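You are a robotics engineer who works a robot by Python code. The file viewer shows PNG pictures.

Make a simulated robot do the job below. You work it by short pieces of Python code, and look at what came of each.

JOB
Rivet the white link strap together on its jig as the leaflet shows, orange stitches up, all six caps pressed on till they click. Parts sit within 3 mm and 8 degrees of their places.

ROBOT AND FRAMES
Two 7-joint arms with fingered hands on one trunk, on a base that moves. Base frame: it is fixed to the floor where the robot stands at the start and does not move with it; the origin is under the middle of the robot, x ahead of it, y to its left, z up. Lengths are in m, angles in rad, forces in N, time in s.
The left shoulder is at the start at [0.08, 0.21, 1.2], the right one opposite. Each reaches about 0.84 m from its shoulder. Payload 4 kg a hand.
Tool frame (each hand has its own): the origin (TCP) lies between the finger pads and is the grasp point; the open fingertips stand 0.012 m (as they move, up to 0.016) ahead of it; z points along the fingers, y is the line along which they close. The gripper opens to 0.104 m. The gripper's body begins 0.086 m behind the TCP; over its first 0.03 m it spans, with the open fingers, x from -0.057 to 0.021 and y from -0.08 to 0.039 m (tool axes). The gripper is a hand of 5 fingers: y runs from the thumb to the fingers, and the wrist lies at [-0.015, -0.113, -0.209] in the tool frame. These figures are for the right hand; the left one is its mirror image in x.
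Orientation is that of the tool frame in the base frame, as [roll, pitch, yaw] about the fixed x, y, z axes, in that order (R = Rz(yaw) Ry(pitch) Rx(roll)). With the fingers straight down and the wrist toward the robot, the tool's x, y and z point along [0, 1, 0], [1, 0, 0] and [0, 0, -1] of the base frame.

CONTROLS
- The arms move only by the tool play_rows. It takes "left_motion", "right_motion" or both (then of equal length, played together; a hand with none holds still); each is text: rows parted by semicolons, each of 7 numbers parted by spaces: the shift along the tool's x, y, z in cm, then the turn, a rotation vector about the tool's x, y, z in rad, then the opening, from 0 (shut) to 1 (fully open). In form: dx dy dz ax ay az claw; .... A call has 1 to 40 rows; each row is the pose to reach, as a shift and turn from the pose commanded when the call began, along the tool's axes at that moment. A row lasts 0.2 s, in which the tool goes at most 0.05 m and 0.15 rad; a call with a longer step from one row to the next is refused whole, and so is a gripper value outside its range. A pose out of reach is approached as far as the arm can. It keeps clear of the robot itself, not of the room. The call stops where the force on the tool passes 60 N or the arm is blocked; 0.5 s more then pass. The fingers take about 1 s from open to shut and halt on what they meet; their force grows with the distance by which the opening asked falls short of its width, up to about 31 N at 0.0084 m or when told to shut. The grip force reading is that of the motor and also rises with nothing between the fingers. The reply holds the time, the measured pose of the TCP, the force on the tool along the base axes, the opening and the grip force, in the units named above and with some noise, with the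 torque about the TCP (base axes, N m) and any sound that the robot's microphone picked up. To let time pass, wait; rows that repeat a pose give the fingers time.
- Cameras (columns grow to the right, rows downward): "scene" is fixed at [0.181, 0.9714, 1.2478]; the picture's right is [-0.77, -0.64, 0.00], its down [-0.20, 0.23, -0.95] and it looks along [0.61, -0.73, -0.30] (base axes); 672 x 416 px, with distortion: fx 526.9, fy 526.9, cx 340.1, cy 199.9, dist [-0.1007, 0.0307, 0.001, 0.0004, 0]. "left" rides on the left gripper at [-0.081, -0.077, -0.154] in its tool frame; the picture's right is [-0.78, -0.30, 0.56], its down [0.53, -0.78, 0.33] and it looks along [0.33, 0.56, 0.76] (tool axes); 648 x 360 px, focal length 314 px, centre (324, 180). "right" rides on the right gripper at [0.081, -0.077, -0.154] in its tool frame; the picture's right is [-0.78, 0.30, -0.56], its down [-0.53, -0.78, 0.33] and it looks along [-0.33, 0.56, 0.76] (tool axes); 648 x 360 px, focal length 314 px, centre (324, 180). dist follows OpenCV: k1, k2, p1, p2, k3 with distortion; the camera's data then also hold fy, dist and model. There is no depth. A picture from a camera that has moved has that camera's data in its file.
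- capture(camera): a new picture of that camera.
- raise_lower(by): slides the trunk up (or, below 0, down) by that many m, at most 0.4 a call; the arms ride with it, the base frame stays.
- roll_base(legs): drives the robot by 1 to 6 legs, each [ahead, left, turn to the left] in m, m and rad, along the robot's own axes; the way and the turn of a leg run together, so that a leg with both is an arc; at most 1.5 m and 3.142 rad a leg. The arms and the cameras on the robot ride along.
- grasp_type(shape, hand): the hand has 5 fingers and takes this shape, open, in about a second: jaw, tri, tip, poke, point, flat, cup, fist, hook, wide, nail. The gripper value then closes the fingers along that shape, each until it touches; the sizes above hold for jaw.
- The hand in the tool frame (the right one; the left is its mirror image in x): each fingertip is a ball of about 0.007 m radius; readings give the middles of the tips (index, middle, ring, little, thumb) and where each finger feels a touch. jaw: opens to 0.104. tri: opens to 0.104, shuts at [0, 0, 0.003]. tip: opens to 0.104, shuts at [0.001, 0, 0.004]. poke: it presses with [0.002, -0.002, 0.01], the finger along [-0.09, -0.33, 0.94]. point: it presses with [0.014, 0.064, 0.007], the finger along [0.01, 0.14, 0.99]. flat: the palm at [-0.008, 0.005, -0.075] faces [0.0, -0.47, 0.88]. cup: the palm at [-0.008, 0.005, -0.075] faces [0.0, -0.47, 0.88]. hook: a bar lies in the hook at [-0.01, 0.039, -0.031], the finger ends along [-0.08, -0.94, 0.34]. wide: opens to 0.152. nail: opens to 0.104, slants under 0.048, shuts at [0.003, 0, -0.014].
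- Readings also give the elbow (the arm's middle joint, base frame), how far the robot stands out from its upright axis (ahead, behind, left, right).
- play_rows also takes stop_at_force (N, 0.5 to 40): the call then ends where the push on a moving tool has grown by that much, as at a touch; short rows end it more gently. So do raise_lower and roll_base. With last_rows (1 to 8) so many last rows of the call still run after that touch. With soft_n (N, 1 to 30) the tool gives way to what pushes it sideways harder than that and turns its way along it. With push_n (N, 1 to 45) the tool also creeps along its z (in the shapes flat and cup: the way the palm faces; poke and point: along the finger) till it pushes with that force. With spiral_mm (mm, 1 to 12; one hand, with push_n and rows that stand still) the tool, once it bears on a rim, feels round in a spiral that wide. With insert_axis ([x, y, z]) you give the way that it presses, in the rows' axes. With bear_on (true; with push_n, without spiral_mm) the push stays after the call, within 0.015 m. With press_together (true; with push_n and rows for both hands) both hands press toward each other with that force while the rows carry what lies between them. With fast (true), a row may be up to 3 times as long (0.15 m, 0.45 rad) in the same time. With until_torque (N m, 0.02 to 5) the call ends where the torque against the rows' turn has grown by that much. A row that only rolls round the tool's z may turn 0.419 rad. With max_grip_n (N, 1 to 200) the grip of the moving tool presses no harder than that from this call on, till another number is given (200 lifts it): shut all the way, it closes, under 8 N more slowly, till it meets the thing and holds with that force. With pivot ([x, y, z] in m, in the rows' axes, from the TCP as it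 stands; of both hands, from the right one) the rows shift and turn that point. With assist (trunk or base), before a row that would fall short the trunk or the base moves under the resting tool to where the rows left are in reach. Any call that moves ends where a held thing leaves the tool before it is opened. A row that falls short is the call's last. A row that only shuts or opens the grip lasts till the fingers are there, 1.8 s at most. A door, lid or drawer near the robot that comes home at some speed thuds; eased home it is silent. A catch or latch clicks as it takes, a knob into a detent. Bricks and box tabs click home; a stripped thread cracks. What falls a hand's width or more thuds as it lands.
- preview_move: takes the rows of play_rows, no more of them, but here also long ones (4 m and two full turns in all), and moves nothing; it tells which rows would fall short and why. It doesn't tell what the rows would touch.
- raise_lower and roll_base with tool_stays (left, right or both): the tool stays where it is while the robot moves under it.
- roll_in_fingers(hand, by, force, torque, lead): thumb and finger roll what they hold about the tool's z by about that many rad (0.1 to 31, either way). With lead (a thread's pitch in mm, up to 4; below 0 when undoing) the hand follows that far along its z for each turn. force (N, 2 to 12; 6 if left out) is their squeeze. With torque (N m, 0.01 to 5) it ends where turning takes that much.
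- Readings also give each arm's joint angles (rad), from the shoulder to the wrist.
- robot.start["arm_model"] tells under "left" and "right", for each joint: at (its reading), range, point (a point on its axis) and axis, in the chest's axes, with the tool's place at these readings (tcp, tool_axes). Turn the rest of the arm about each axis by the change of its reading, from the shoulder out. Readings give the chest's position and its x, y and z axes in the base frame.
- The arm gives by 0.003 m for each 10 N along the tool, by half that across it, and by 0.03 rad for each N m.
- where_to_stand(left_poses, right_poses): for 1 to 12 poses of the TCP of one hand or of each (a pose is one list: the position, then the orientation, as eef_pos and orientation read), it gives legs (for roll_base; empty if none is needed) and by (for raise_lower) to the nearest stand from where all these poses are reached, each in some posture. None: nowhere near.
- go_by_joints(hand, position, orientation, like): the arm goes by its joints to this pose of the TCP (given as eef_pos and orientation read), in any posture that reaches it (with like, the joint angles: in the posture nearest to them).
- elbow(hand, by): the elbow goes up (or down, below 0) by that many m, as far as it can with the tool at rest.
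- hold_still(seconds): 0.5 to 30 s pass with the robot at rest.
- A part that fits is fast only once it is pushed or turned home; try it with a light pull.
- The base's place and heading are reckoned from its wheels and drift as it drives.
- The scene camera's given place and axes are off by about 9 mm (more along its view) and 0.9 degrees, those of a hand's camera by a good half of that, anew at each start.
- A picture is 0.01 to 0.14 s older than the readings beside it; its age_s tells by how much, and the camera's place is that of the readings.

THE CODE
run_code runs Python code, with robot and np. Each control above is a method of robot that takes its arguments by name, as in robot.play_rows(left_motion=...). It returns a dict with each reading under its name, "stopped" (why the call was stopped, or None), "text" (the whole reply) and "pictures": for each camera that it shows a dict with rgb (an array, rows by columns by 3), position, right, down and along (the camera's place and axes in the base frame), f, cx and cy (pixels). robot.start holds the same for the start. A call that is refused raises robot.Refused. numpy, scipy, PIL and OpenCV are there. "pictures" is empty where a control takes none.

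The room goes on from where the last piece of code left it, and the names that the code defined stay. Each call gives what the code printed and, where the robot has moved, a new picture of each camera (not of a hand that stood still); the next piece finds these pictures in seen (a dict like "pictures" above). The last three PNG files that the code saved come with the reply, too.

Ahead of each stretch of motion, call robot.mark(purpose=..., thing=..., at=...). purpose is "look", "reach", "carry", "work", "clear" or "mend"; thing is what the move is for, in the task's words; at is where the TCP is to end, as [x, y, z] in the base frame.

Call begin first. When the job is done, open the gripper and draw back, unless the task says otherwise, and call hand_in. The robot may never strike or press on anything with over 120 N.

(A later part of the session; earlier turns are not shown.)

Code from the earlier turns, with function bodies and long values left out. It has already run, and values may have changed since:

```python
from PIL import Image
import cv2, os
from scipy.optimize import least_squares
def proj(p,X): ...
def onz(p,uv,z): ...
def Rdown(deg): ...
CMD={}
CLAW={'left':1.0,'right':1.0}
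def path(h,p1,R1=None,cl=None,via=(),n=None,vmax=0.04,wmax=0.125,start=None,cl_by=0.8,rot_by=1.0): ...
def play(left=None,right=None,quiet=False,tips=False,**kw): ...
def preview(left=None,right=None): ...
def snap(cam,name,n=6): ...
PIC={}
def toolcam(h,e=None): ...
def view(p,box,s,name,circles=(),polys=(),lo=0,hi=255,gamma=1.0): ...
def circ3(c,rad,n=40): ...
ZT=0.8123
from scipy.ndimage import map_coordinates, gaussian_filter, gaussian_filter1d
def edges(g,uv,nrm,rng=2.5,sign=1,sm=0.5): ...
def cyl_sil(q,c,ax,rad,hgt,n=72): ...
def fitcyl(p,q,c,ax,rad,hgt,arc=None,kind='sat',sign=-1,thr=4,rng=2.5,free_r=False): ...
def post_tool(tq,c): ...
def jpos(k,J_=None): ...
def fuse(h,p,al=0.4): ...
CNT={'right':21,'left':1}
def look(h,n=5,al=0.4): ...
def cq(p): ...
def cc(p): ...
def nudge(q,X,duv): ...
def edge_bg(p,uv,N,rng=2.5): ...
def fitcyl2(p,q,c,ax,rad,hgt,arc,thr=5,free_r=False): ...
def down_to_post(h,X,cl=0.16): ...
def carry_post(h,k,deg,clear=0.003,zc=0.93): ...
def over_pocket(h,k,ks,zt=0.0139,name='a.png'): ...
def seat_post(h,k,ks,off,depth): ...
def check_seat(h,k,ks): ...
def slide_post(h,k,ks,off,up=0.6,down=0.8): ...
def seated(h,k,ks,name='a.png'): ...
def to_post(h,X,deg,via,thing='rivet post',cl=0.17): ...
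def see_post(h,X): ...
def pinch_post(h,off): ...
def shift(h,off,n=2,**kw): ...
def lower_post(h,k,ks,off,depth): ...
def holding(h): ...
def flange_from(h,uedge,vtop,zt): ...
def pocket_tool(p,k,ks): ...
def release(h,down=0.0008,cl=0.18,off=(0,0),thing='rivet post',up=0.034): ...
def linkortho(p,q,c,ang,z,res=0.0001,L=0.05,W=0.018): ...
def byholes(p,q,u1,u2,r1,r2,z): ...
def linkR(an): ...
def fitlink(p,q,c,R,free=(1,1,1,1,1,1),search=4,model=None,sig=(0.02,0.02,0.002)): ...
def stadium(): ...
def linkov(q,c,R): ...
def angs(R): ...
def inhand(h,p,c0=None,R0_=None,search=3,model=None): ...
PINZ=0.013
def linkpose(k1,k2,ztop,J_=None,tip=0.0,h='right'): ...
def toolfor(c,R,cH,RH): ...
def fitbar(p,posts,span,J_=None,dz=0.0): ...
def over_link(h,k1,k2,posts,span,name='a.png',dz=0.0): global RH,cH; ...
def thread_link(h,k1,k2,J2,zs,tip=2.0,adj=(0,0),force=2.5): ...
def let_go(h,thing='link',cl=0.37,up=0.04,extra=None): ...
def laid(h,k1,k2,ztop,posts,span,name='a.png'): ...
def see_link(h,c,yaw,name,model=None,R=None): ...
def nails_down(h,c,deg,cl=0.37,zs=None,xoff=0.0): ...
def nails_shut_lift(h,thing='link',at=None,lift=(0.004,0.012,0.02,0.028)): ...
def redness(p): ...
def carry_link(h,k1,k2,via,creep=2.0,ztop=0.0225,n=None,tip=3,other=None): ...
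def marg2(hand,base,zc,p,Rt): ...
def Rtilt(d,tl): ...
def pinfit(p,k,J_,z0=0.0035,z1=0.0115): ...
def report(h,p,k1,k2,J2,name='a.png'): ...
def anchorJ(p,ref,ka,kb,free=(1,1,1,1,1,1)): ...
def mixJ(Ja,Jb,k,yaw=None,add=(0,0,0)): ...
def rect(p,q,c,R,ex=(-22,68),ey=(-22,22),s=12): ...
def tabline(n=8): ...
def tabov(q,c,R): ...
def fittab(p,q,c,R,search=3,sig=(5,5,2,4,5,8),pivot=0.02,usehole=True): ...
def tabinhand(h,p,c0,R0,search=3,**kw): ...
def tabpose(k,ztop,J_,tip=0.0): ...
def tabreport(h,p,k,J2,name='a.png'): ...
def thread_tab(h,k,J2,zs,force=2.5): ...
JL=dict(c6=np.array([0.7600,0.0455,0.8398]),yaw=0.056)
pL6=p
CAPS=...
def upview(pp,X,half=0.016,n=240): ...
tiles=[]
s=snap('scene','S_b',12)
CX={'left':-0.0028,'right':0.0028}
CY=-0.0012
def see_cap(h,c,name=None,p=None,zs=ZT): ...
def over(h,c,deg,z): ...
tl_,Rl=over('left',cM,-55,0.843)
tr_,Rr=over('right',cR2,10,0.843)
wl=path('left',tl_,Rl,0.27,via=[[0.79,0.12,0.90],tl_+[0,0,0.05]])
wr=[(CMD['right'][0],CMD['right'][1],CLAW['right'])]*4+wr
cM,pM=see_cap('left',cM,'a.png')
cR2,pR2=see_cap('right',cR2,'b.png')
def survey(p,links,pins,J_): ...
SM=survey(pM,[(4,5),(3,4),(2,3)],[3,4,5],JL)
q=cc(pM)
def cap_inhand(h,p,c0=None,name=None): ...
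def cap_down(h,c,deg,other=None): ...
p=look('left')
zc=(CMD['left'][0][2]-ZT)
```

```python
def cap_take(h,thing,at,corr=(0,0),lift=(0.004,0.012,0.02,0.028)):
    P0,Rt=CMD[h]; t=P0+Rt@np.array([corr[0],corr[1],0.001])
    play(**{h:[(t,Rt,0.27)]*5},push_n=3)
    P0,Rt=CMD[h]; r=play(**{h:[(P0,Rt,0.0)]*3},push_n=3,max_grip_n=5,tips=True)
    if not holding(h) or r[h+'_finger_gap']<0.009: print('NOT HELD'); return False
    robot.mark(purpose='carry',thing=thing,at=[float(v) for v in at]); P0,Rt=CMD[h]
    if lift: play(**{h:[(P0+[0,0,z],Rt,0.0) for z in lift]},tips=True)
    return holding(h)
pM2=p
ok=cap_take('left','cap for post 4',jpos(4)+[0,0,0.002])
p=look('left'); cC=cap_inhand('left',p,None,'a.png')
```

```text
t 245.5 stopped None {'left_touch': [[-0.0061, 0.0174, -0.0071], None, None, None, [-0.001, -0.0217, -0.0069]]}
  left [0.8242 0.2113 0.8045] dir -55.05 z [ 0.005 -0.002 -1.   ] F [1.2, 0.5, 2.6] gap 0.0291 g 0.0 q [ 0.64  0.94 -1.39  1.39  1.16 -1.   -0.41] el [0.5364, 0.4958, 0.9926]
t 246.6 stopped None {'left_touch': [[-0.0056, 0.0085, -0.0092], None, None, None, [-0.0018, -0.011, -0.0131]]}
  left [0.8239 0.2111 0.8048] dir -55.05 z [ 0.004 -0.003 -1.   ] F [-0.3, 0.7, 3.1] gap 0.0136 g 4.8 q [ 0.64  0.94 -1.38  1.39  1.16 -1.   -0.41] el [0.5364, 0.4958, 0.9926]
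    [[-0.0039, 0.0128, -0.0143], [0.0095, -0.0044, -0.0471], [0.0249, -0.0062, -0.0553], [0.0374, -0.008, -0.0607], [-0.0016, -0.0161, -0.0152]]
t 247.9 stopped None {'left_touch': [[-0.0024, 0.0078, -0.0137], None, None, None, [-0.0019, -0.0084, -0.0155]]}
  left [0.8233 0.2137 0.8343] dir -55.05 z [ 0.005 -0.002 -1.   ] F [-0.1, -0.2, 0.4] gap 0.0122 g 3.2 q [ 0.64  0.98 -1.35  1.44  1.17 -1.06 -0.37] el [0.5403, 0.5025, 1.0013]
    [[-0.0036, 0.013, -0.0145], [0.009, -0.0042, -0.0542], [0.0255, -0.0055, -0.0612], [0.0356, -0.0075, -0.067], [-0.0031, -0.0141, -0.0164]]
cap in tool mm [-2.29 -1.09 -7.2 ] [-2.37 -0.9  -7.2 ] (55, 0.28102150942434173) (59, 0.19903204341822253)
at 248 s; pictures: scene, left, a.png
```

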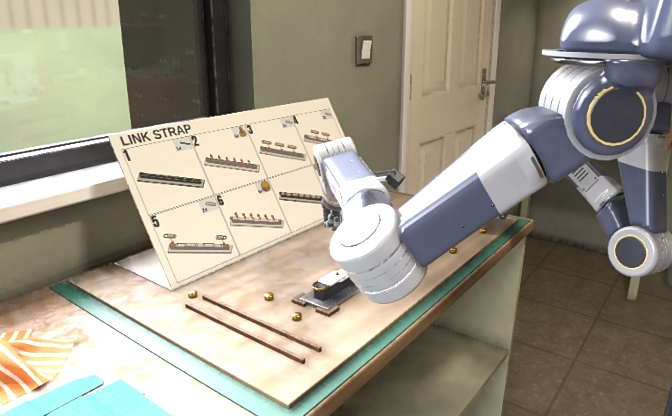

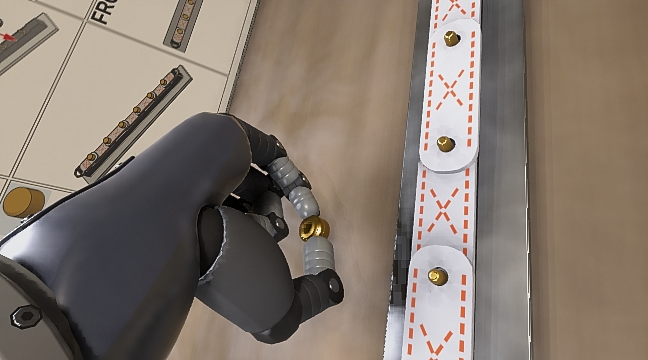

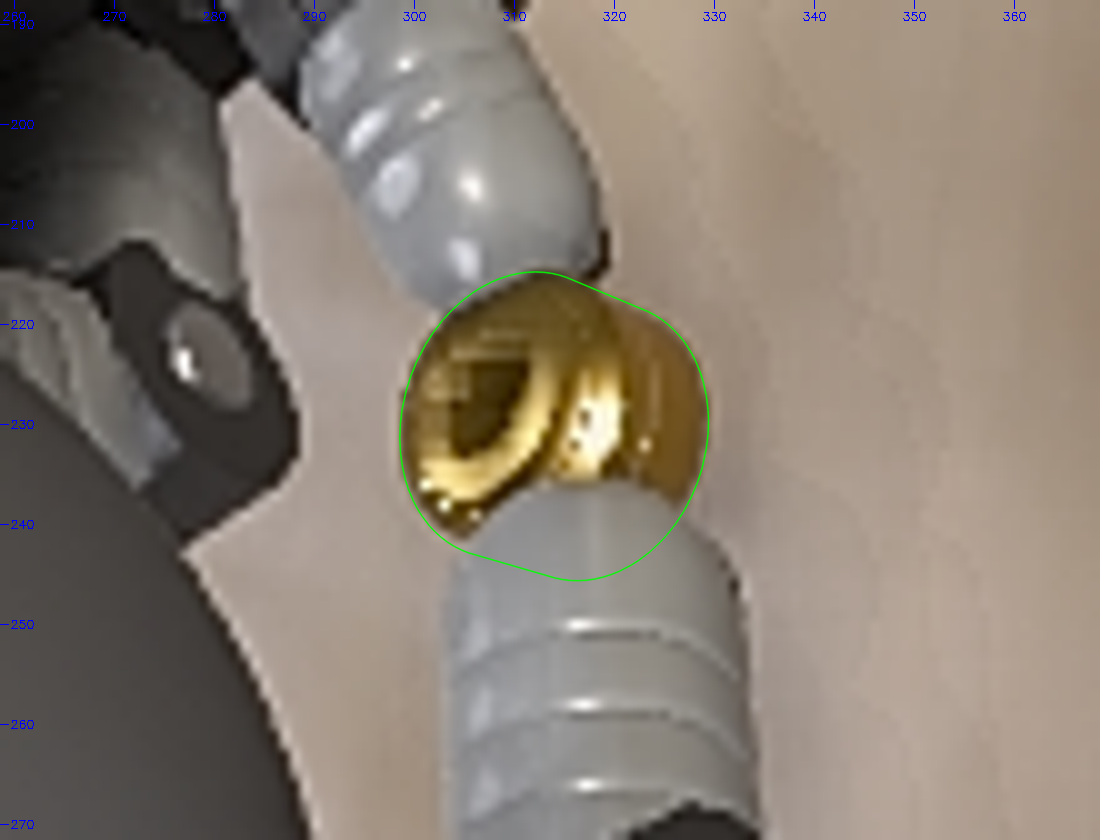

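```python
def pinsil(q,b,zs=(0.0068,0.0095,0.013),rs=(0.003,0.003,0.0018),n=72):
    t=np.linspace(0,2*np.pi,120,endpoint=False); uv=np.vstack([proj(q,b+np.c_[r*np.cos(t),r*np.sin(t),z+0*t]) for z,r in zip(zs,rs)])
    a_=np.linspace(0,2*np.pi,n,endpoint=False); N=np.c_[np.cos(a_),np.sin(a_)]; return uv[(uv@N.T).argmax(0)],N
def pintile(p,b,half=14,s=14,extra=()):
    q=cc(p); uv=proj(q,b+[0,0,0.009])[0]; s_=pinsil(q,b)[0]
    return view(p,(round(uv[0])-half,round(uv[1])-half,round(uv[0])+half,round(uv[1])+half),s,'/tmp/t.png',polys=[(np.vstack([s_,s_[:1]]),(0,255,0)),(proj(q,circ3(b+[0,0,PINZ],0.0018)),(255,0,0))]+list(extra),gamma=0.7)
S2=survey(pM2,[(4,5),(3,4),(2,3)],[3,4],JL); S3=survey(p,[(4,5),(3,4),(2,3)],[3,4,5],JL)
Image.fromarray(np.vstack([np.hstack([pintile(pp,S_[k]) for pp,S_ in ((pM,SM),(pM2,S2),(p,S3))]) for k in (4,3)])).save('a.png')
```

```text
link 4 5 [0.7546 0.1342 0.8462] yaw 93.05 pitch -0.26 roll 0.10 (29, 0.04815969190127589)
link 3 4 [0.7522 0.195  0.8424] yaw 93.28 pitch -0.32 roll 0.36 (24, 0.07651419359946487)
link 2 3 [0.7479 0.2541 0.8465] yaw 93.42 pitch 0.23 roll 0.39 (11, 0.022714288328927523)
pin 3 [0.749  0.2246 0.8397] from hole [-0.65  0.39] [-0.75  0.51]
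pin 4 [0.753  0.1652 0.8395] from hole [0.04 0.9 ] [0.03 1.02]
link 4 5 [0.7554 0.1332 0.8462] yaw 92.98 pitch -0.43 roll -0.05 (30, 0.0345932227827106)
link 3 4 [0.7532 0.1939 0.8421] yaw 93.18 pitch -0.69 roll -0.03 (26, 0.10577482116707415)
link 2 3 [0.7489 0.2531 0.8466] yaw 93.28 pitch -0.08 roll 0.81 (15, 0.03535666827957584)
pin 3 [0.75   0.2237 0.84  ] from hole [-0.48  0.41] [-0.6   0.61]
pin 4 [0.7539 0.164  0.8394] from hole [-0.09  0.91] [0.16 0.86]
pin 5 [0.7572 0.1043 0.8398] from hole [0.16 1.03] [0.26 1.18]
at 248 s; pictures: t.png, a.png
```

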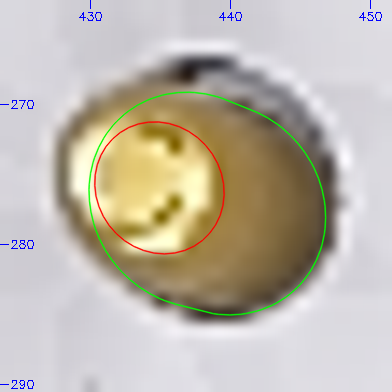

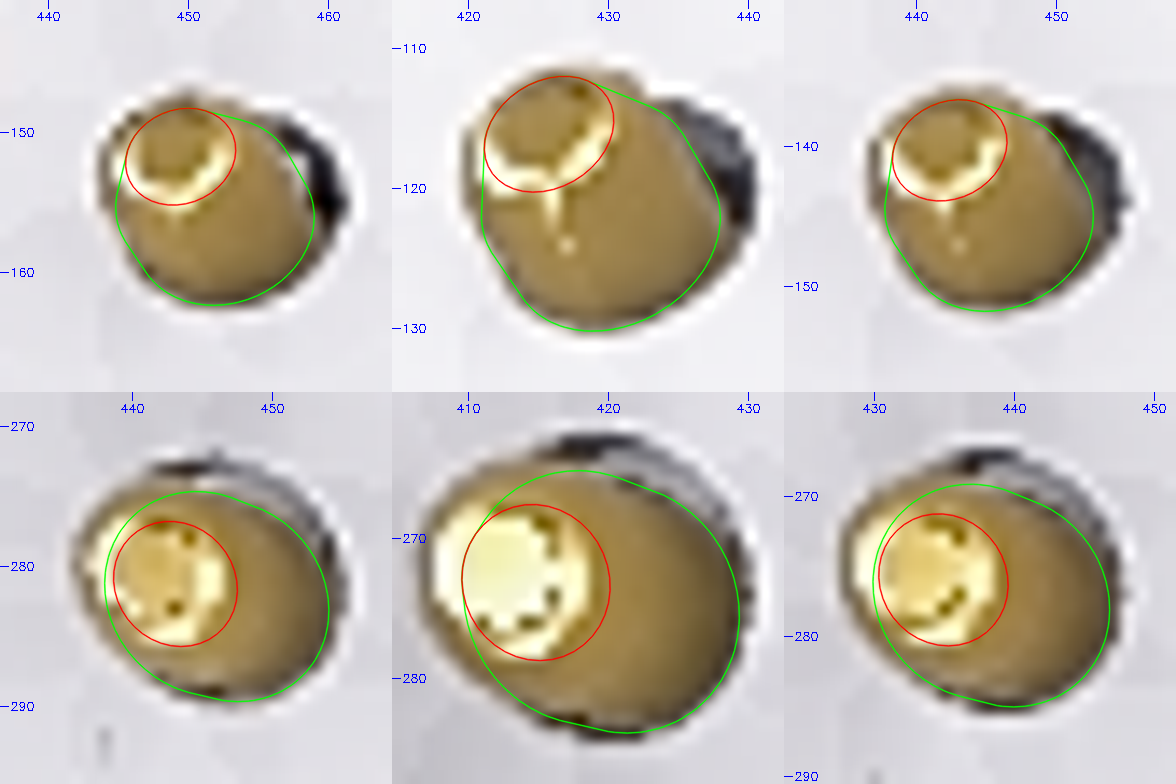

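```python
PZ=(0.0066,0.0120,0.0137)
def fitpin(p,b):
    q=cc(p); im=np.asarray(p['rgb'],float); g=gaussian_filter(im[...,0]-im[...,2],0.3); b=np.array(b,float)
    for it in range(3):
        uv,N=pinsil(q,b,PZ); E_,st=edges(g,uv,N,2.2 if it==0 else 1.5,-1); m=st>4
        so=least_squares(lambda v:((E_-pinsil(q,b+[v[0]*1e-3,v[1]*1e-3,0],PZ)[0])*N).sum(1)[m]-v[2],[0,0,0],loss='cauchy',f_scale=0.35); b=b+[so.x[0]*1e-3,so.x[1]*1e-3,0]
    return b
for k,kk in ((3,(2,3)),(4,(4,5)),(5,(4,5))):
    for pp,S_ in ((pM,SM),(pM2,S2),(p,S3)):
        if k in S_:
            c,R=S_[kk]; hl=c+R@[0.03 if k==kk[0] else -0.03,0,0]; print(k,((fitpin(pp,S_[k])-hl)*1000).round(2))
POFF={3:np.array([-0.2,0.5,0])*1e-3,4:np.array([0.3,0.7,0])*1e-3,5:np.array([0.4,0.8,0])*1e-3}
PINUP=0.0071
def pintop(p,k,kk,ref):
    """top of pin k from the stitches of the top link kk"""
    o=fitlink(p,cc(p),ref[0],ref[1],search=3); hl=o[0]+o[1]@[0.03 if k==kk[0] else -0.03,0,0]; print('link',kk,o[0],angs(o[1]),o[2:]); return hl+POFF[k]+[0,0,PINUP],o
def cap_to(h,top,cC,deg,via,gap=0.004,other=None,n=None):
    Rt=Rdown(deg); t=top+[0,0,gap]-Rt@cC; w=path(h,t,Rt,0.0,via=via+[t+[0,0,0.03]],rot_by=0.85,n=n); kw={h:w+w[-1:]}; kw.update(other or {}); return play(**kw)
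def cap_report(h,p,top,cC,name='a.png'):
    P0,Rt=CMD[h]; d=top-(P0+Rt@cC); q=cc(p); print('pin top from cap bottom (base mm)',(d*1000).round(2)); uv=proj(q,top)[0]; s_=pinsil(q,top-[0,0,PZ[2]],PZ)[0]; s2=cyl_sil(q,P0+Rt@cC,-Rt[:,2],0.008,0.0075)[0]
    view(p,(uv[0]-55,uv[1]-45,uv[0]+55,uv[1]+40),10,name,polys=[(np.vstack([s_,s_[:1]]),(255,0,0)),(np.vstack([s2,s2[:1]]),(0,255,0))],gamma=0.8); return d
top,_=pintop(p,4,(4,5),S3[(4,5)])
cap_to('left',top,cC,-55,[[0.82,0.21,0.872]])
p=look('left'); cC=cap_inhand('left',p,cC); top,o=pintop(p,4,(4,5),S3[(4,5)]); d=cap_report('left',p,top,cC)
```

```text
3 [-0.5   0.39 -6.6 ]
3 [-0.68  0.39 -6.6 ]
3 [-0.58  0.42 -6.6 ]
4 [ 0.17  0.91 -6.6 ]
4 [ 0.1   1.08 -6.6 ]
4 [ 0.16  0.99 -6.6 ]
5 [ 0.35  1.37 -6.6 ]
5 [ 0.32  1.41 -6.6 ]
link (4, 5) [0.7554 0.1332 0.8462] yaw 92.98 pitch -0.43 roll -0.05 (30, 0.03459122167399187)
t 249.4 stopped None {'left_touch': [[-0.0025, 0.0088, -0.0136], None, None, None, [-0.0026, -0.0084, -0.0152]]}
  left [0.7578 0.1639 0.8477] dir -55.05 z [-0.004  0.005 -1.   ] F [-0.8, 0.2, 0.8] gap 0.0122 g 3.2 q [ 0.64  0.93 -1.43  1.7   0.99 -1.12 -0.08] el [0.5304, 0.499, 0.9903]
cap in tool mm [-2.22 -1.31 -7.2 ] [-2.36 -0.95 -7.2 ] (47, 0.3021513671407839) (58, 0.19626396638652072)
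link (4, 5) [0.7536 0.1357 0.8485] yaw 93.01 pitch -0.25 roll 0.07 (27, 0.05663641274782094)
pin top from cap bottom (base mm) [-2.15  2.71 -0.81]
at 249 s; pictures: scene, left, a.png
```

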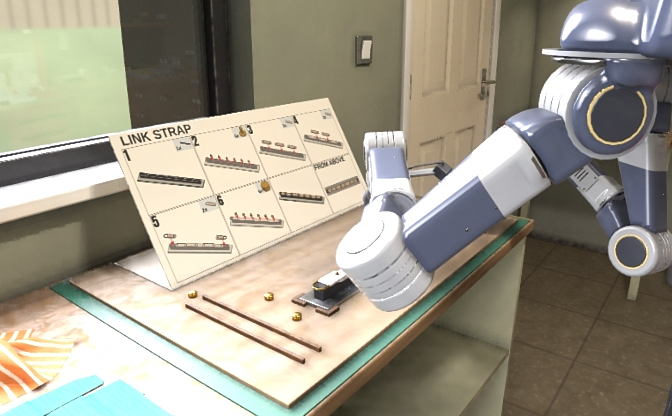

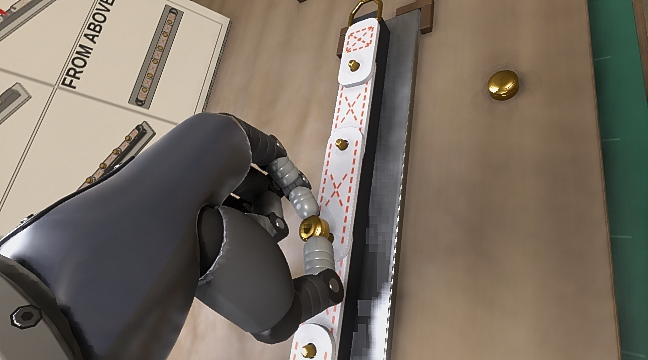

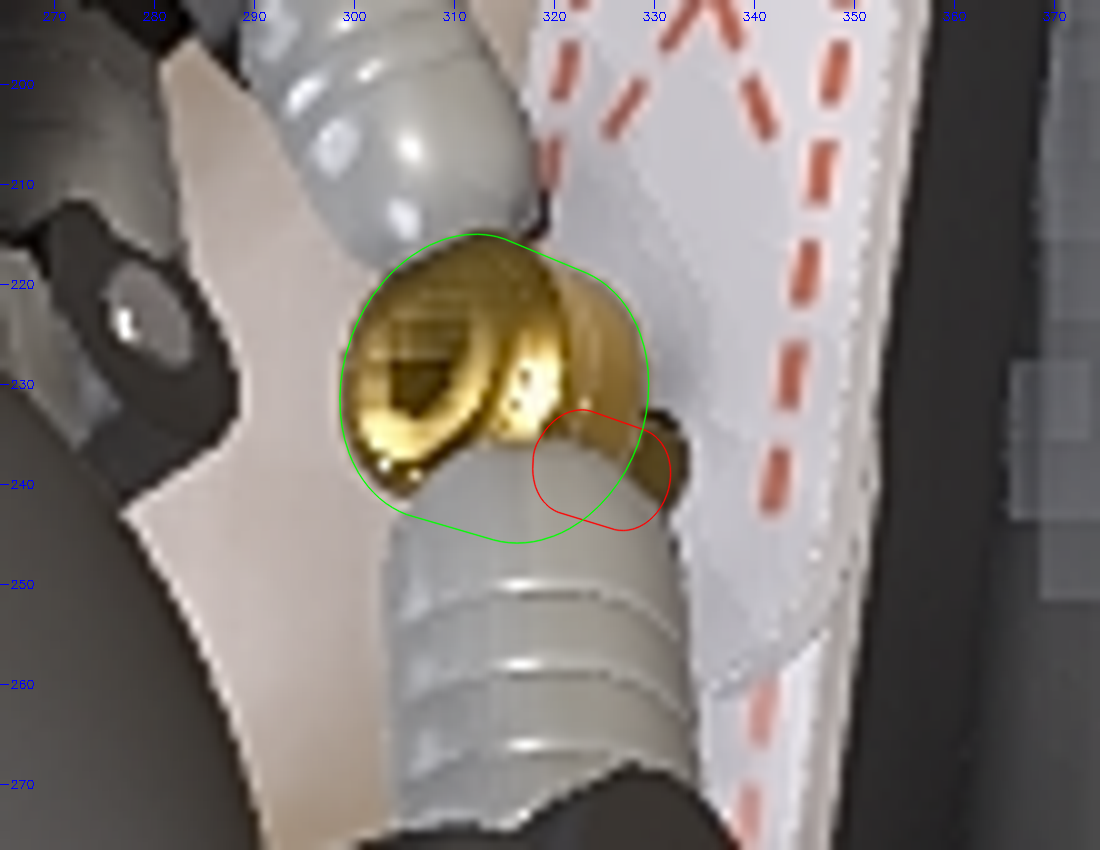

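```python
q=cc(p)
for zb in (0.8395,0.8419):
    B={}
    for k in (3,5,6):
        b0=np.array([*jpos(k,JL)[:2],0.8419]); b0[:2]+=(top-jpos(4,JL))[:2]; b0=onz(q,proj(q,b0+[0,0,0.009])[0],zb+0.009)-[0,0,0.009]; B[k]=fitpin(p,fitpin(p,b0))
    print(zb,B,'3-5',np.linalg.norm(B[3]-B[5]),'3-6',np.linalg.norm(B[3]-B[6]),'mid',(B[3]+B[5])/2)
print('before: 3-5',np.linalg.norm(fitpin(PIC['L%d'%(CNT['left']-1)],S3[3])-fitpin(PIC['L%d'%(CNT['left']-1)],S3[5])), 'pin4 from mid',(fitpin(PIC['L%d'%(CNT['left']-1)],S3[4])-(fitpin(PIC['L%d'%(CNT['left']-1)],S3[3])+fitpin(PIC['L%d'%(CNT['left']-1)],S3[5]))/2)*1000)
print(top, CMD['left'][0]+CMD['left'][1]@cC)
Image.fromarray(np.hstack([pintile(p,B[k]) for k in (3,5,6)])).save('a.png')
```

```text
0.8395 {3: array([0.7497, 0.2257, 0.8395]), 5: array([0.7564, 0.1054, 0.8395]), 6: array([0.7601, 0.0456, 0.8395])} 3-5 0.12051349087574337 3-6 0.18042019355200126 mid [0.753  0.1655 0.8395]
0.8419 {3: array([0.748 , 0.225 , 0.8419]), 5: array([0.7546, 0.1066, 0.8419]), 6: array([0.7583, 0.0477, 0.8419])} 3-5 0.11861403388194482 3-6 0.17757699345405875 mid [0.7513 0.1658 0.8419]
before: 3-5 0.11918157664917389 pin4 from mid [ 0.3589  0.0115 -0.5486]
[0.7523 0.1664 0.8554] [0.7545 0.1637 0.8562]
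at 249 s; pictures: t.png, a.png
```

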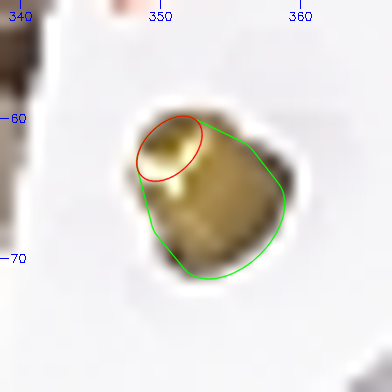

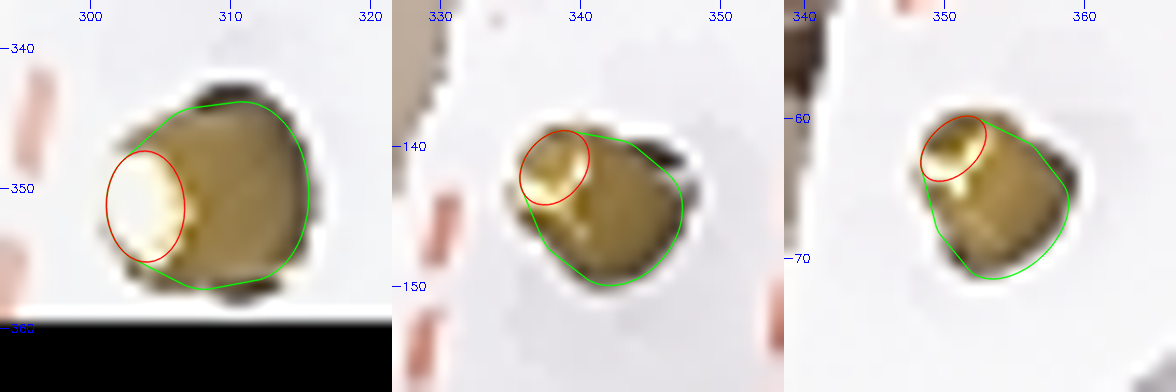

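```python
def toppins(p,k,top,ks,J_):
    """pin k's top from its neighbours, their spacing giving the depth"""
    q=cc(p); zb=top[2]-PZ[2]; u=np.array([-np.sin(J_['yaw']),np.cos(J_['yaw']),0]); B=[fitpin(p,fitpin(p,top-[0,0,PZ[2]]+(k-j)*0.06*u)) for j in ks]; o=q['position']
    s_=0.06*abs(ks[-1]-ks[0])/np.linalg.norm(B[0]-B[-1]); B=[o+(b+[0,0,0.009]-o)*s_-[0,0,0.009] for b in B]; co=np.polyfit(ks,np.array(B),1); print('pins: scale %.4f'%s_,co[0]*k+co[1]+[0,0,PZ[2]]); return co[0]*k+co[1]+[0,0,PZ[2]]
P0,Rt=CMD['left']; t=P0+[-0.0020,0.0023,0.0003]
play(left=[((P0+t)/2+[0,0,0.0003],Rt,0.0),(t,Rt,0.0),(t,Rt,0.0)])
p=look('left'); cC=cap_inhand('left',p,cC); top,o=pintop(p,4,(4,5),S3[(4,5)]); t2=toppins(p,4,top,[3,5,6],JL); print(top); d=cap_report('left',p,(top+t2)/2,cC)
```

```text
t 250.0 stopped None {'left_touch': [[-0.0022, 0.0067, -0.0137], None, None, None, [-0.0021, -0.009, -0.015]]}
  left [0.7566 0.1646 0.8491] dir -55.05 z [-0.004  0.005 -1.   ] F [0.9, -0.8, -0.3] gap 0.0122 g 2.9 q [ 0.66  0.93 -1.44  1.71  0.99 -1.12 -0.08] el [0.5288, 0.4993, 0.9896]
cap in tool mm [-2.37 -1.45 -7.2 ] [-2.44 -1.03 -7.2 ] (49, 0.3060598081577245) (57, 0.22255270850484926)
link (4, 5) [0.7545 0.1352 0.8473] yaw 93.01 pitch -0.22 roll 0.04 (27, 0.05824593733794359)
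pins: scale 1.0119 [0.7536 0.1651 0.8524]
[0.7533 0.1658 0.8543]
pin top from cap bottom (base mm) [ 0.7   0.37 -3.  ]
at 250 s; pictures: scene, a.png
```

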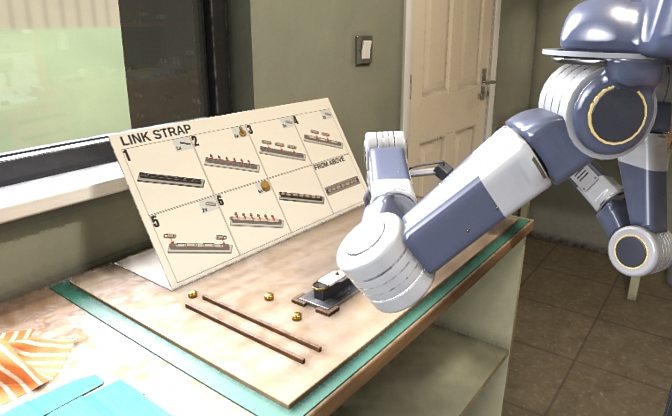

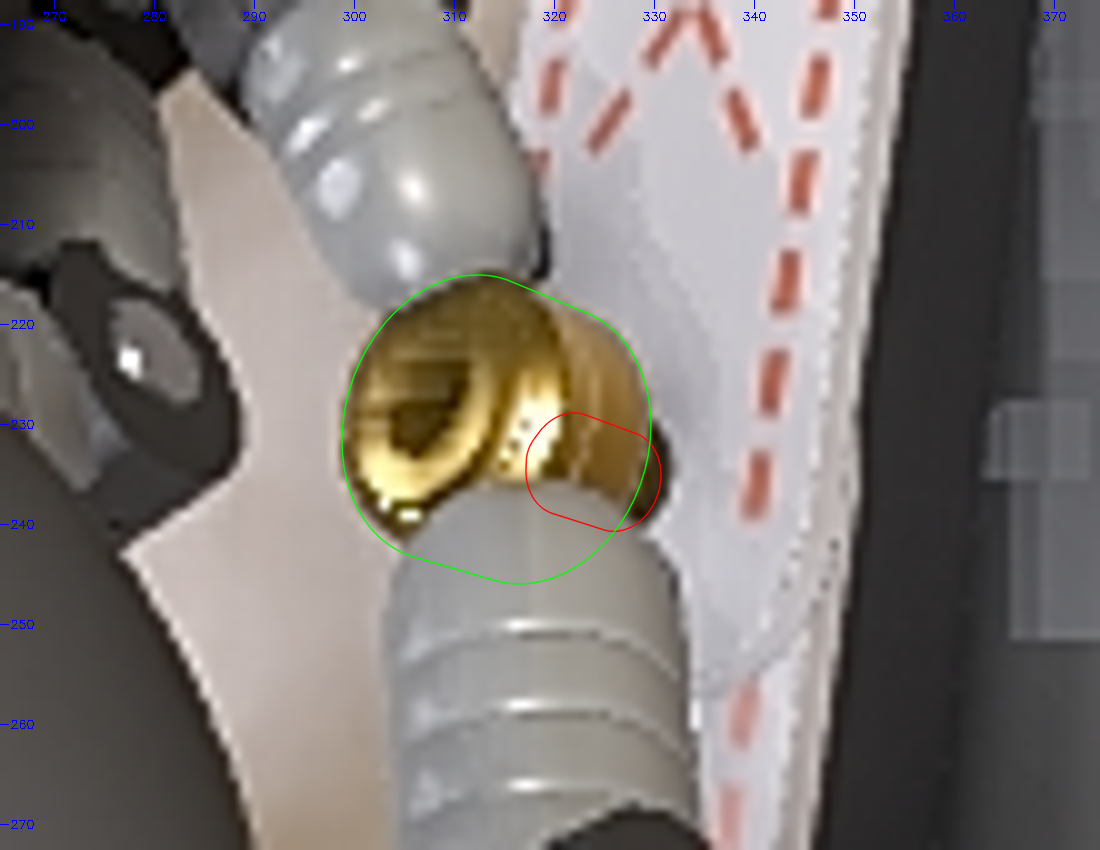

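```python
def cap_lower(h,d,extra=0.0,force=2.0,other=None):
    P0,Rt=CMD[h]; tot=-d[2]+PINUP+extra; n=int(np.ceil(tot/0.0016)); w=[(P0+[d[0],d[1],-tot*k/n],Rt,0.0) for k in range(1,n+1)]
    r=play(**{h:w+w[-1:]},stop_at_force=force,tips=True); print('went down %.1f of %.1f mm'%((P0[2]-CMD[h][0][2])*1e3,tot*1e3)); 
    if 'sound' in r['text'] or 'click' in r['text']: print(r['text'])
    return r
r=cap_lower('left',d*[0.85,0.85,1]); print(r['text'])
p=look('left'); c2_=cap_inhand('left',p,cC); top,o=pintop(p,4,(4,5),S3[(4,5)]); t2=toppins(p,4,top,[3,5,6],JL); d2=cap_report('left',p,(top+t2)/2,c2_)
```

```text
t 251.4 stopped stopped in row 4 (left hand): the force on the tool changed by as much as was asked; the commanded pose now lies on the row's line, as far along as the tool got {'left_touch': [[-0.0026, 0.0066, -0.0144], None, None, None, [-0.0021, -0.0094, -0.0155]]}
  left [0.7554 0.1671 0.8446] dir -55.05 z [-0.004  0.005 -1.   ] F [0.2, 0.3, 0.3] gap 0.0123 g 3.2 q [ 0.66  0.92 -1.44  1.71  0.99 -1.12 -0.09] el [0.5236, 0.5026, 0.9853]
    [[-0.0044, 0.0123, -0.0134], [0.0091, -0.004, -0.0532], [0.0255, -0.0055, -0.0612], [0.0356, -0.0075, -0.067], [-0.0029, -0.0148, -0.0165]]
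went down 4.5 of 10.1 mm
time_s: 251.4
left_eef_pos: [0.7554, 0.1671, 0.8446]
left_orientation: [-3.135, 0.0, 0.61]
left_wrist_force: [0.2, 0.3, 0.3]
left_wrist_torque: [0.02, 0.01, 0.01]
left_finger_gap: 0.0123
left_gripper_force: 3.2
left_shape: nail
left_fingertips: [[-0.0044, 0.0123, -0.0134], [0.0091, -0.004, -0.0532], [0.0255, -0.0055, -0.0612], [0.0356, -0.0075, -0.067], [-0.0029, -0.0148, -0.0165]]
left_touch: [[-0.0026, 0.0066, -0.0144], -, -, -, [-0.0021, -0.0094, -0.0155]]
left_joint angles: [0.665, 0.92, -1.44, 1.709, 0.986, -1.121, -0.094]
left_elbow: [0.5236, 0.5026, 0.9853]
right_eef_pos: [0.6757, -0.0875, 0.841]
right_orientation: [3.138, -0.004, 1.739]
right_wrist_force: [0.1, 0.0, 0.9]
right_wrist_torque: [-0.02, -0.01, -0.02]
right_finger_gap: 0.0295
right_gripper_force: 0.0
right_shape: nail
right_fingertips: [[0.0022, 0.0226, -0.0146], [-0.009, -0.0033, -0.0473], [-0.0254, -0.0073, -0.0562], [-0.036, -0.0081, -0.0624], [0.002, -0.0217, -0.0147]]
right_joint angles: [1.063, -0.216, -0.724, 2.271, 0.155, -1.527, -0.459]
right_elbow: [0.3355, -0.0289, 0.8817]
left joints allow a turn about the tool's z of: [2.967, -1.745]
trunk travel left (down, up): [-0.548, 0.292]
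robot x, y, heading: [0.2944, 0.1146, 0.065]
stands out: [0.528, 0.27, 0.446, 0.303]
chest position: [0.298, 0.1161, 1.1728]
chest axes: [[0.998, 0.0625, -0.0019], [-0.0625, 0.998, -0.0002], [0.0019, 0.0003, 1.0]]
stopped in row 4 (left hand): the force on the tool changed by as much as was asked; the commanded pose now lies on the row's line, as far along as the tool got
cap in tool mm [-2.14 -1.22 -7.2 ] [-2.3  -0.94 -7.2 ] (52, 0.3474559789339028) (57, 0.18039024524278816)
link (4, 5) [0.7548 0.1349 0.8463] yaw 93.03 pitch -0.05 roll 0.22 (27, 0.041096201056305404)
pins: scale 1.0139 [0.754  0.1643 0.8513]
pin top from cap bottom (base mm) [ 0.61 -1.78  0.52]
at 251 s; pictures: scene, left, a.png
```

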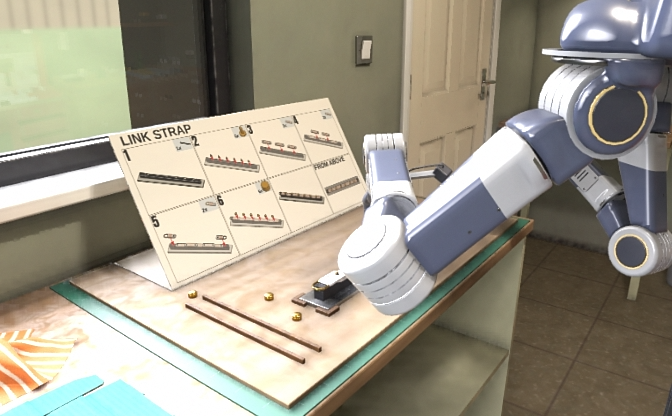

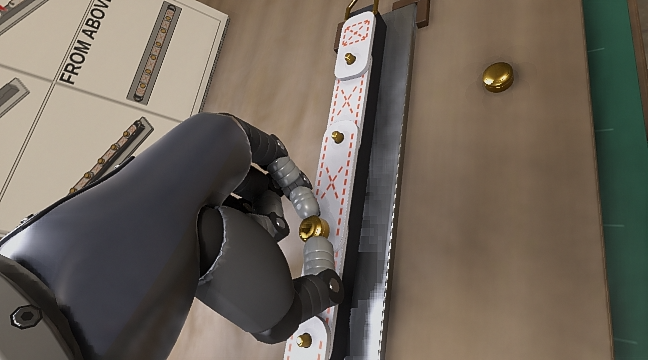

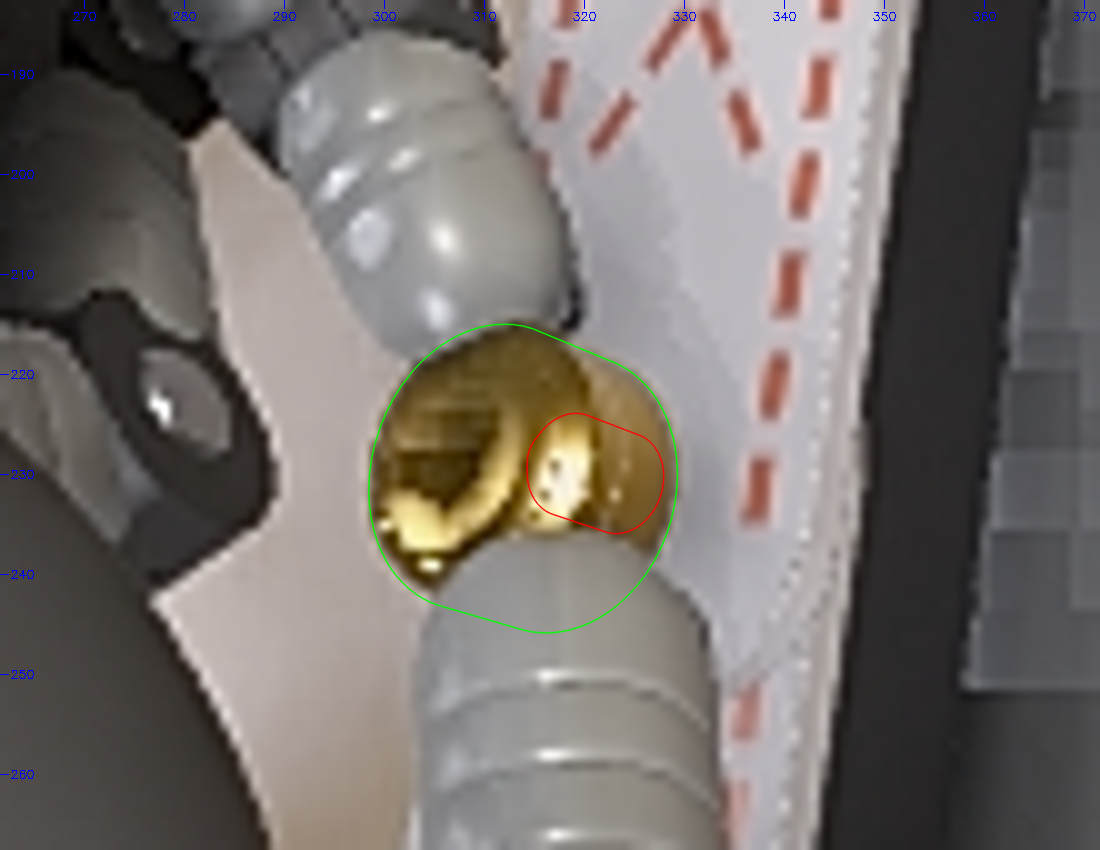

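```python
P0,Rt=CMD['left']; t=P0+[0.0005,-0.0016,0.0]
play(left=[((P0+t)/2+[0,0,0.0001],Rt,0.0),(t,Rt,0.0),(t,Rt,0.0)])
p=look('left'); c2_=cap_inhand('left',p,cC); top,o=pintop(p,4,(4,5),S3[(4,5)]); t2=toppins(p,4,top,[3,5,6],JL); d2=cap_report('left',p,(top+t2)/2,c2_)
```

```text
t 252.1 stopped None {'left_touch': [[-0.0019, 0.0067, -0.0137], None, None, None, [-0.0016, -0.0091, -0.0149]]}
  left [0.7551 0.1654 0.8455] dir -55.05 z [-0.004  0.005 -1.   ] F [-0.1, -0.7, 0.6] gap 0.0123 g 2.8 q [ 0.66  0.92 -1.44  1.7   0.98 -1.12 -0.09] el [0.5279, 0.5022, 0.9888]
cap in tool mm [-2.2  -1.38 -7.2 ] [-2.31 -0.99 -7.2 ] (51, 0.3218051585136322) (57, 0.281593825555398)
link (4, 5) [0.7543 0.1352 0.8468] yaw 93.05 pitch -0.01 roll 0.21 (27, 0.05771302011606849)
pins: scale 1.0145 [0.7535 0.1645 0.8518]
pin top from cap bottom (base mm) [-0.42  0.33  0.57]
at 252 s; pictures: scene, a.png
```

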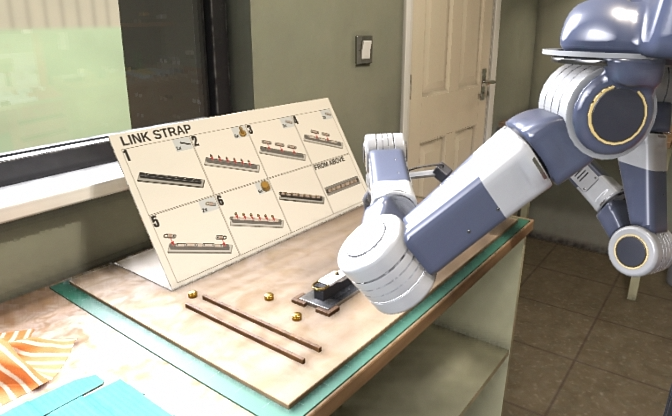

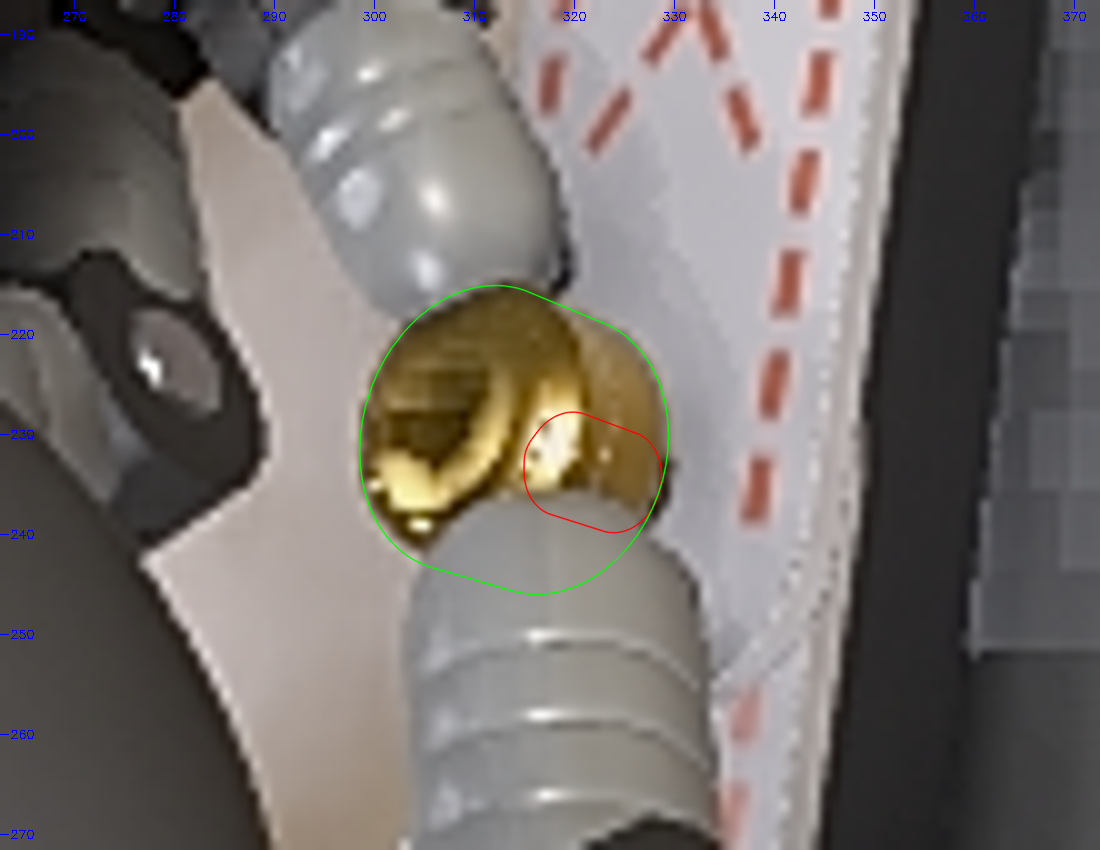

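```python
r=cap_lower('left',np.array([0,0,0.0]),force=2.5)
p=look('left'); c2_=cap_inhand('left',p,cC); top,o=pintop(p,4,(4,5),S3[(4,5)]); t2=toppins(p,4,top,[3,5,6],JL); d2=cap_report('left',p,(top+t2)/2,c2_)
```

```text
t 253.8 stopped stopped in row 6 (left hand): the force on the tool changed by as much as was asked; the commanded pose now lies on the row's line, as far along as the tool got {'left_touch': [[-0.0025, 0.0067, -0.0137], None, None, None, [-0.0022, -0.0089, -0.0159]]}
  left [0.7566 0.1658 0.842 ] dir -55.05 z [-0.004  0.005 -1.   ] F [0.6, 0.2, 0.8] gap 0.0124 g 2.8 q [ 0.66  0.91 -1.44  1.7   0.98 -1.11 -0.1 ] el [0.5225, 0.5027, 0.9865]
    [[-0.0044, 0.0123, -0.0134], [0.0091, -0.004, -0.0532], [0.0255, -0.0055, -0.0612], [0.0356, -0.0075, -0.067], [-0.0028, -0.0135, -0.0156]]
went down 3.1 of 7.1 mm
cap in tool mm [-1.95 -0.9  -7.2 ] [-2.04 -0.68 -7.2 ] (53, 0.22087583346287296) (58, 0.11821787765378695)
link (4, 5) [0.755  0.135  0.8473] yaw 91.93 pitch -0.01 roll 0.19 (26, 0.04999099295507392)
pins: scale 1.0131 [0.7535 0.1645 0.8525]
pin top from cap bottom (base mm) [-0.82  0.05  4.44]
at 254 s; pictures: scene, left, a.png
```

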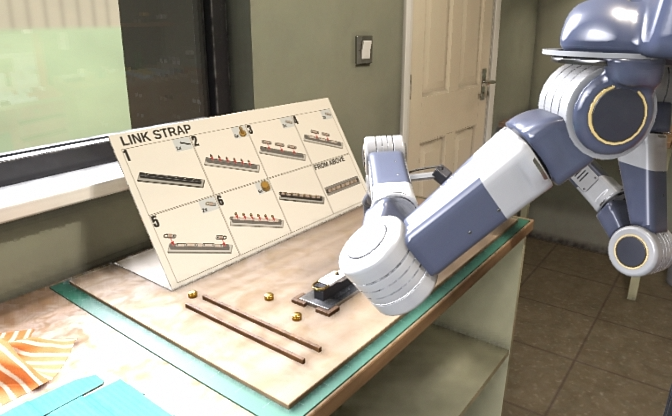

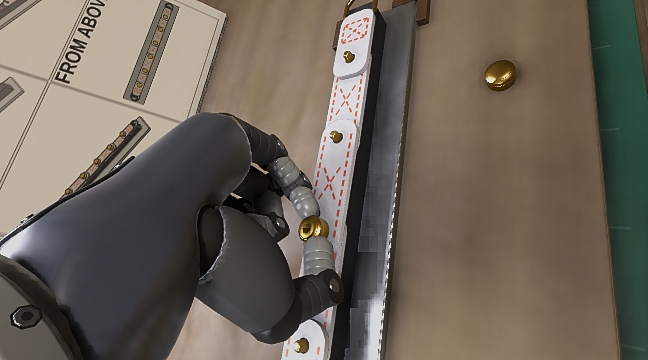

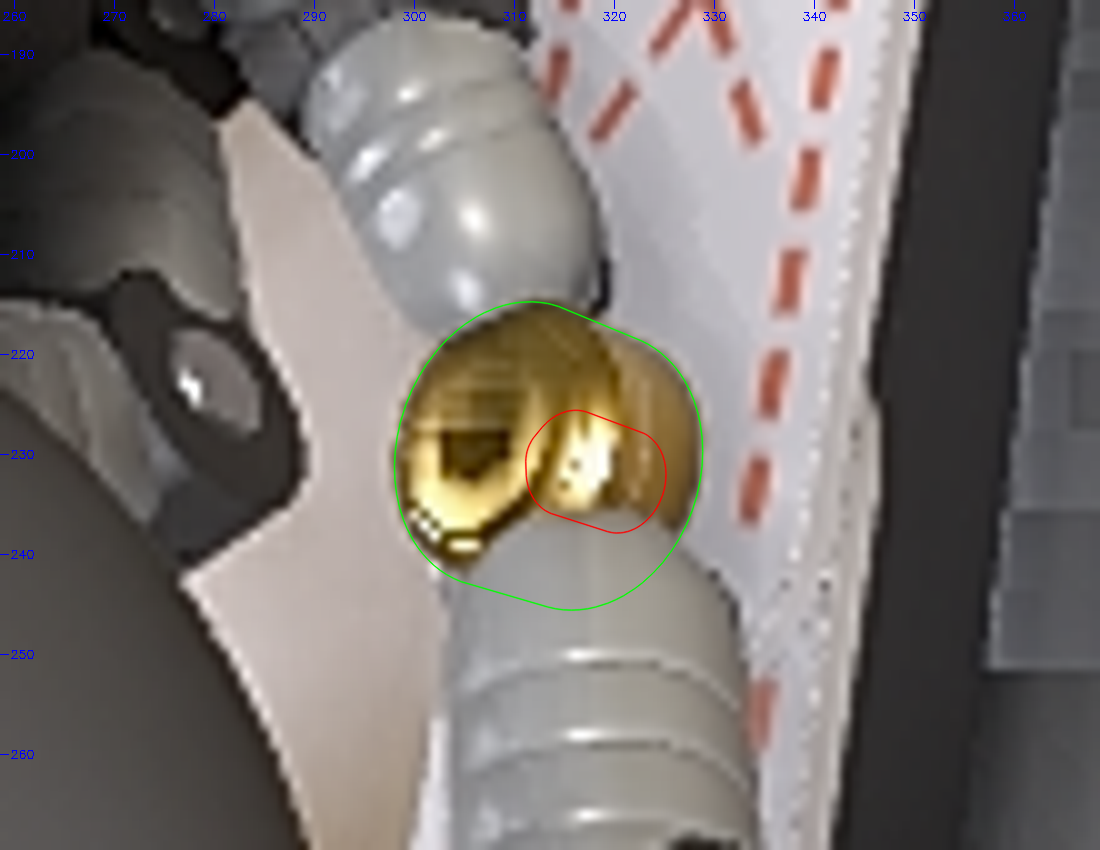

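```python
def cap_release(h,thing,up=0.036,cl=0.27):
    P0,Rt=CMD[h]; robot.mark(purpose='clear',thing=thing,at=[float(v) for v in P0+[0,0,up]])
    return play(**{h:[(P0,Rt,cl),(P0+[0,0,0.004],Rt,cl),(P0+[0,0,0.015],Rt,cl),(P0+[0,0,up-0.007],Rt,cl),(P0+[0,0,up],Rt,cl)]})
cap_release('left','cap on post 4')
p=look('left',n=8); q=cc(p); top,o=pintop(p,4,(4,5),S3[(4,5)]); t2=toppins(p,4,top,[3,5],JL)
def cap_height(p,top,name='a.png'):
    """gap under a cap that sits on the pin whose top is given"""
    q=cc(p); zl=top[2]-PINUP; o=fitcyl(p,q,[top[0],top[1],zl+0.001],[0,0,1],0.008,0.0075,rng=4); o=fitcyl(p,q,o[0],[0,0,1],0.008,0.0075,rng=2); o=fitcyl2(p,q,o[0],[0,0,1],0.008,0.0075,(0,359))
    r_=o[0]-q['position']; hd=r_[:2]/np.linalg.norm(r_[:2]); s_=((top-q['position'])[:2]@hd)/np.linalg.norm(r_[:2]); c=q['position']+r_*s_
    print('cap: gap under it %.2f mm, sideways %.2f mm'%((c[2]-zl)*1e3,np.cross(np.r_[hd,0],c-top)[2]*1e3),o[2:4]); uv=proj(q,c)[0]
    if name:
        s0=cyl_sil(q,np.array([top[0],top[1],zl]),[0,0,1],0.008,0.0075)[0]; view(p,(uv[0]-55,uv[1]-45,uv[0]+55,uv[1]+40),10,name,polys=[(np.vstack([s0,s0[:1]]),(0,255,0))],gamma=0.8)
    return c
c=cap_height(p,top); c=cap_height(p,t2,None)
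```

```text
t 256.0 stopped None {}
  left [0.7565 0.1657 0.8791] dir -55.05 z [-0.004  0.005 -1.   ] F [-0.4, 0.2, -0.4] gap 0.0289 g 0.1 q [ 0.63  0.98 -1.37  1.74  1.03 -1.19 -0.05] el [0.5398, 0.502, 0.9984]
link (4, 5) [0.7559 0.1357 0.8476] yaw 92.55 pitch -0.07 roll 0.38 (28, 0.035919389667924406)
pins: scale 1.0164 [0.7549 0.1648 0.8517]
cap: gap under it 1.41 mm, sideways -1.01 mm (72, 0.10439168091233739)
cap: gap under it 3.81 mm, sideways 0.57 mm (72, 0.23059698589956273)
at 256 s; pictures: scene, left, a.png
```

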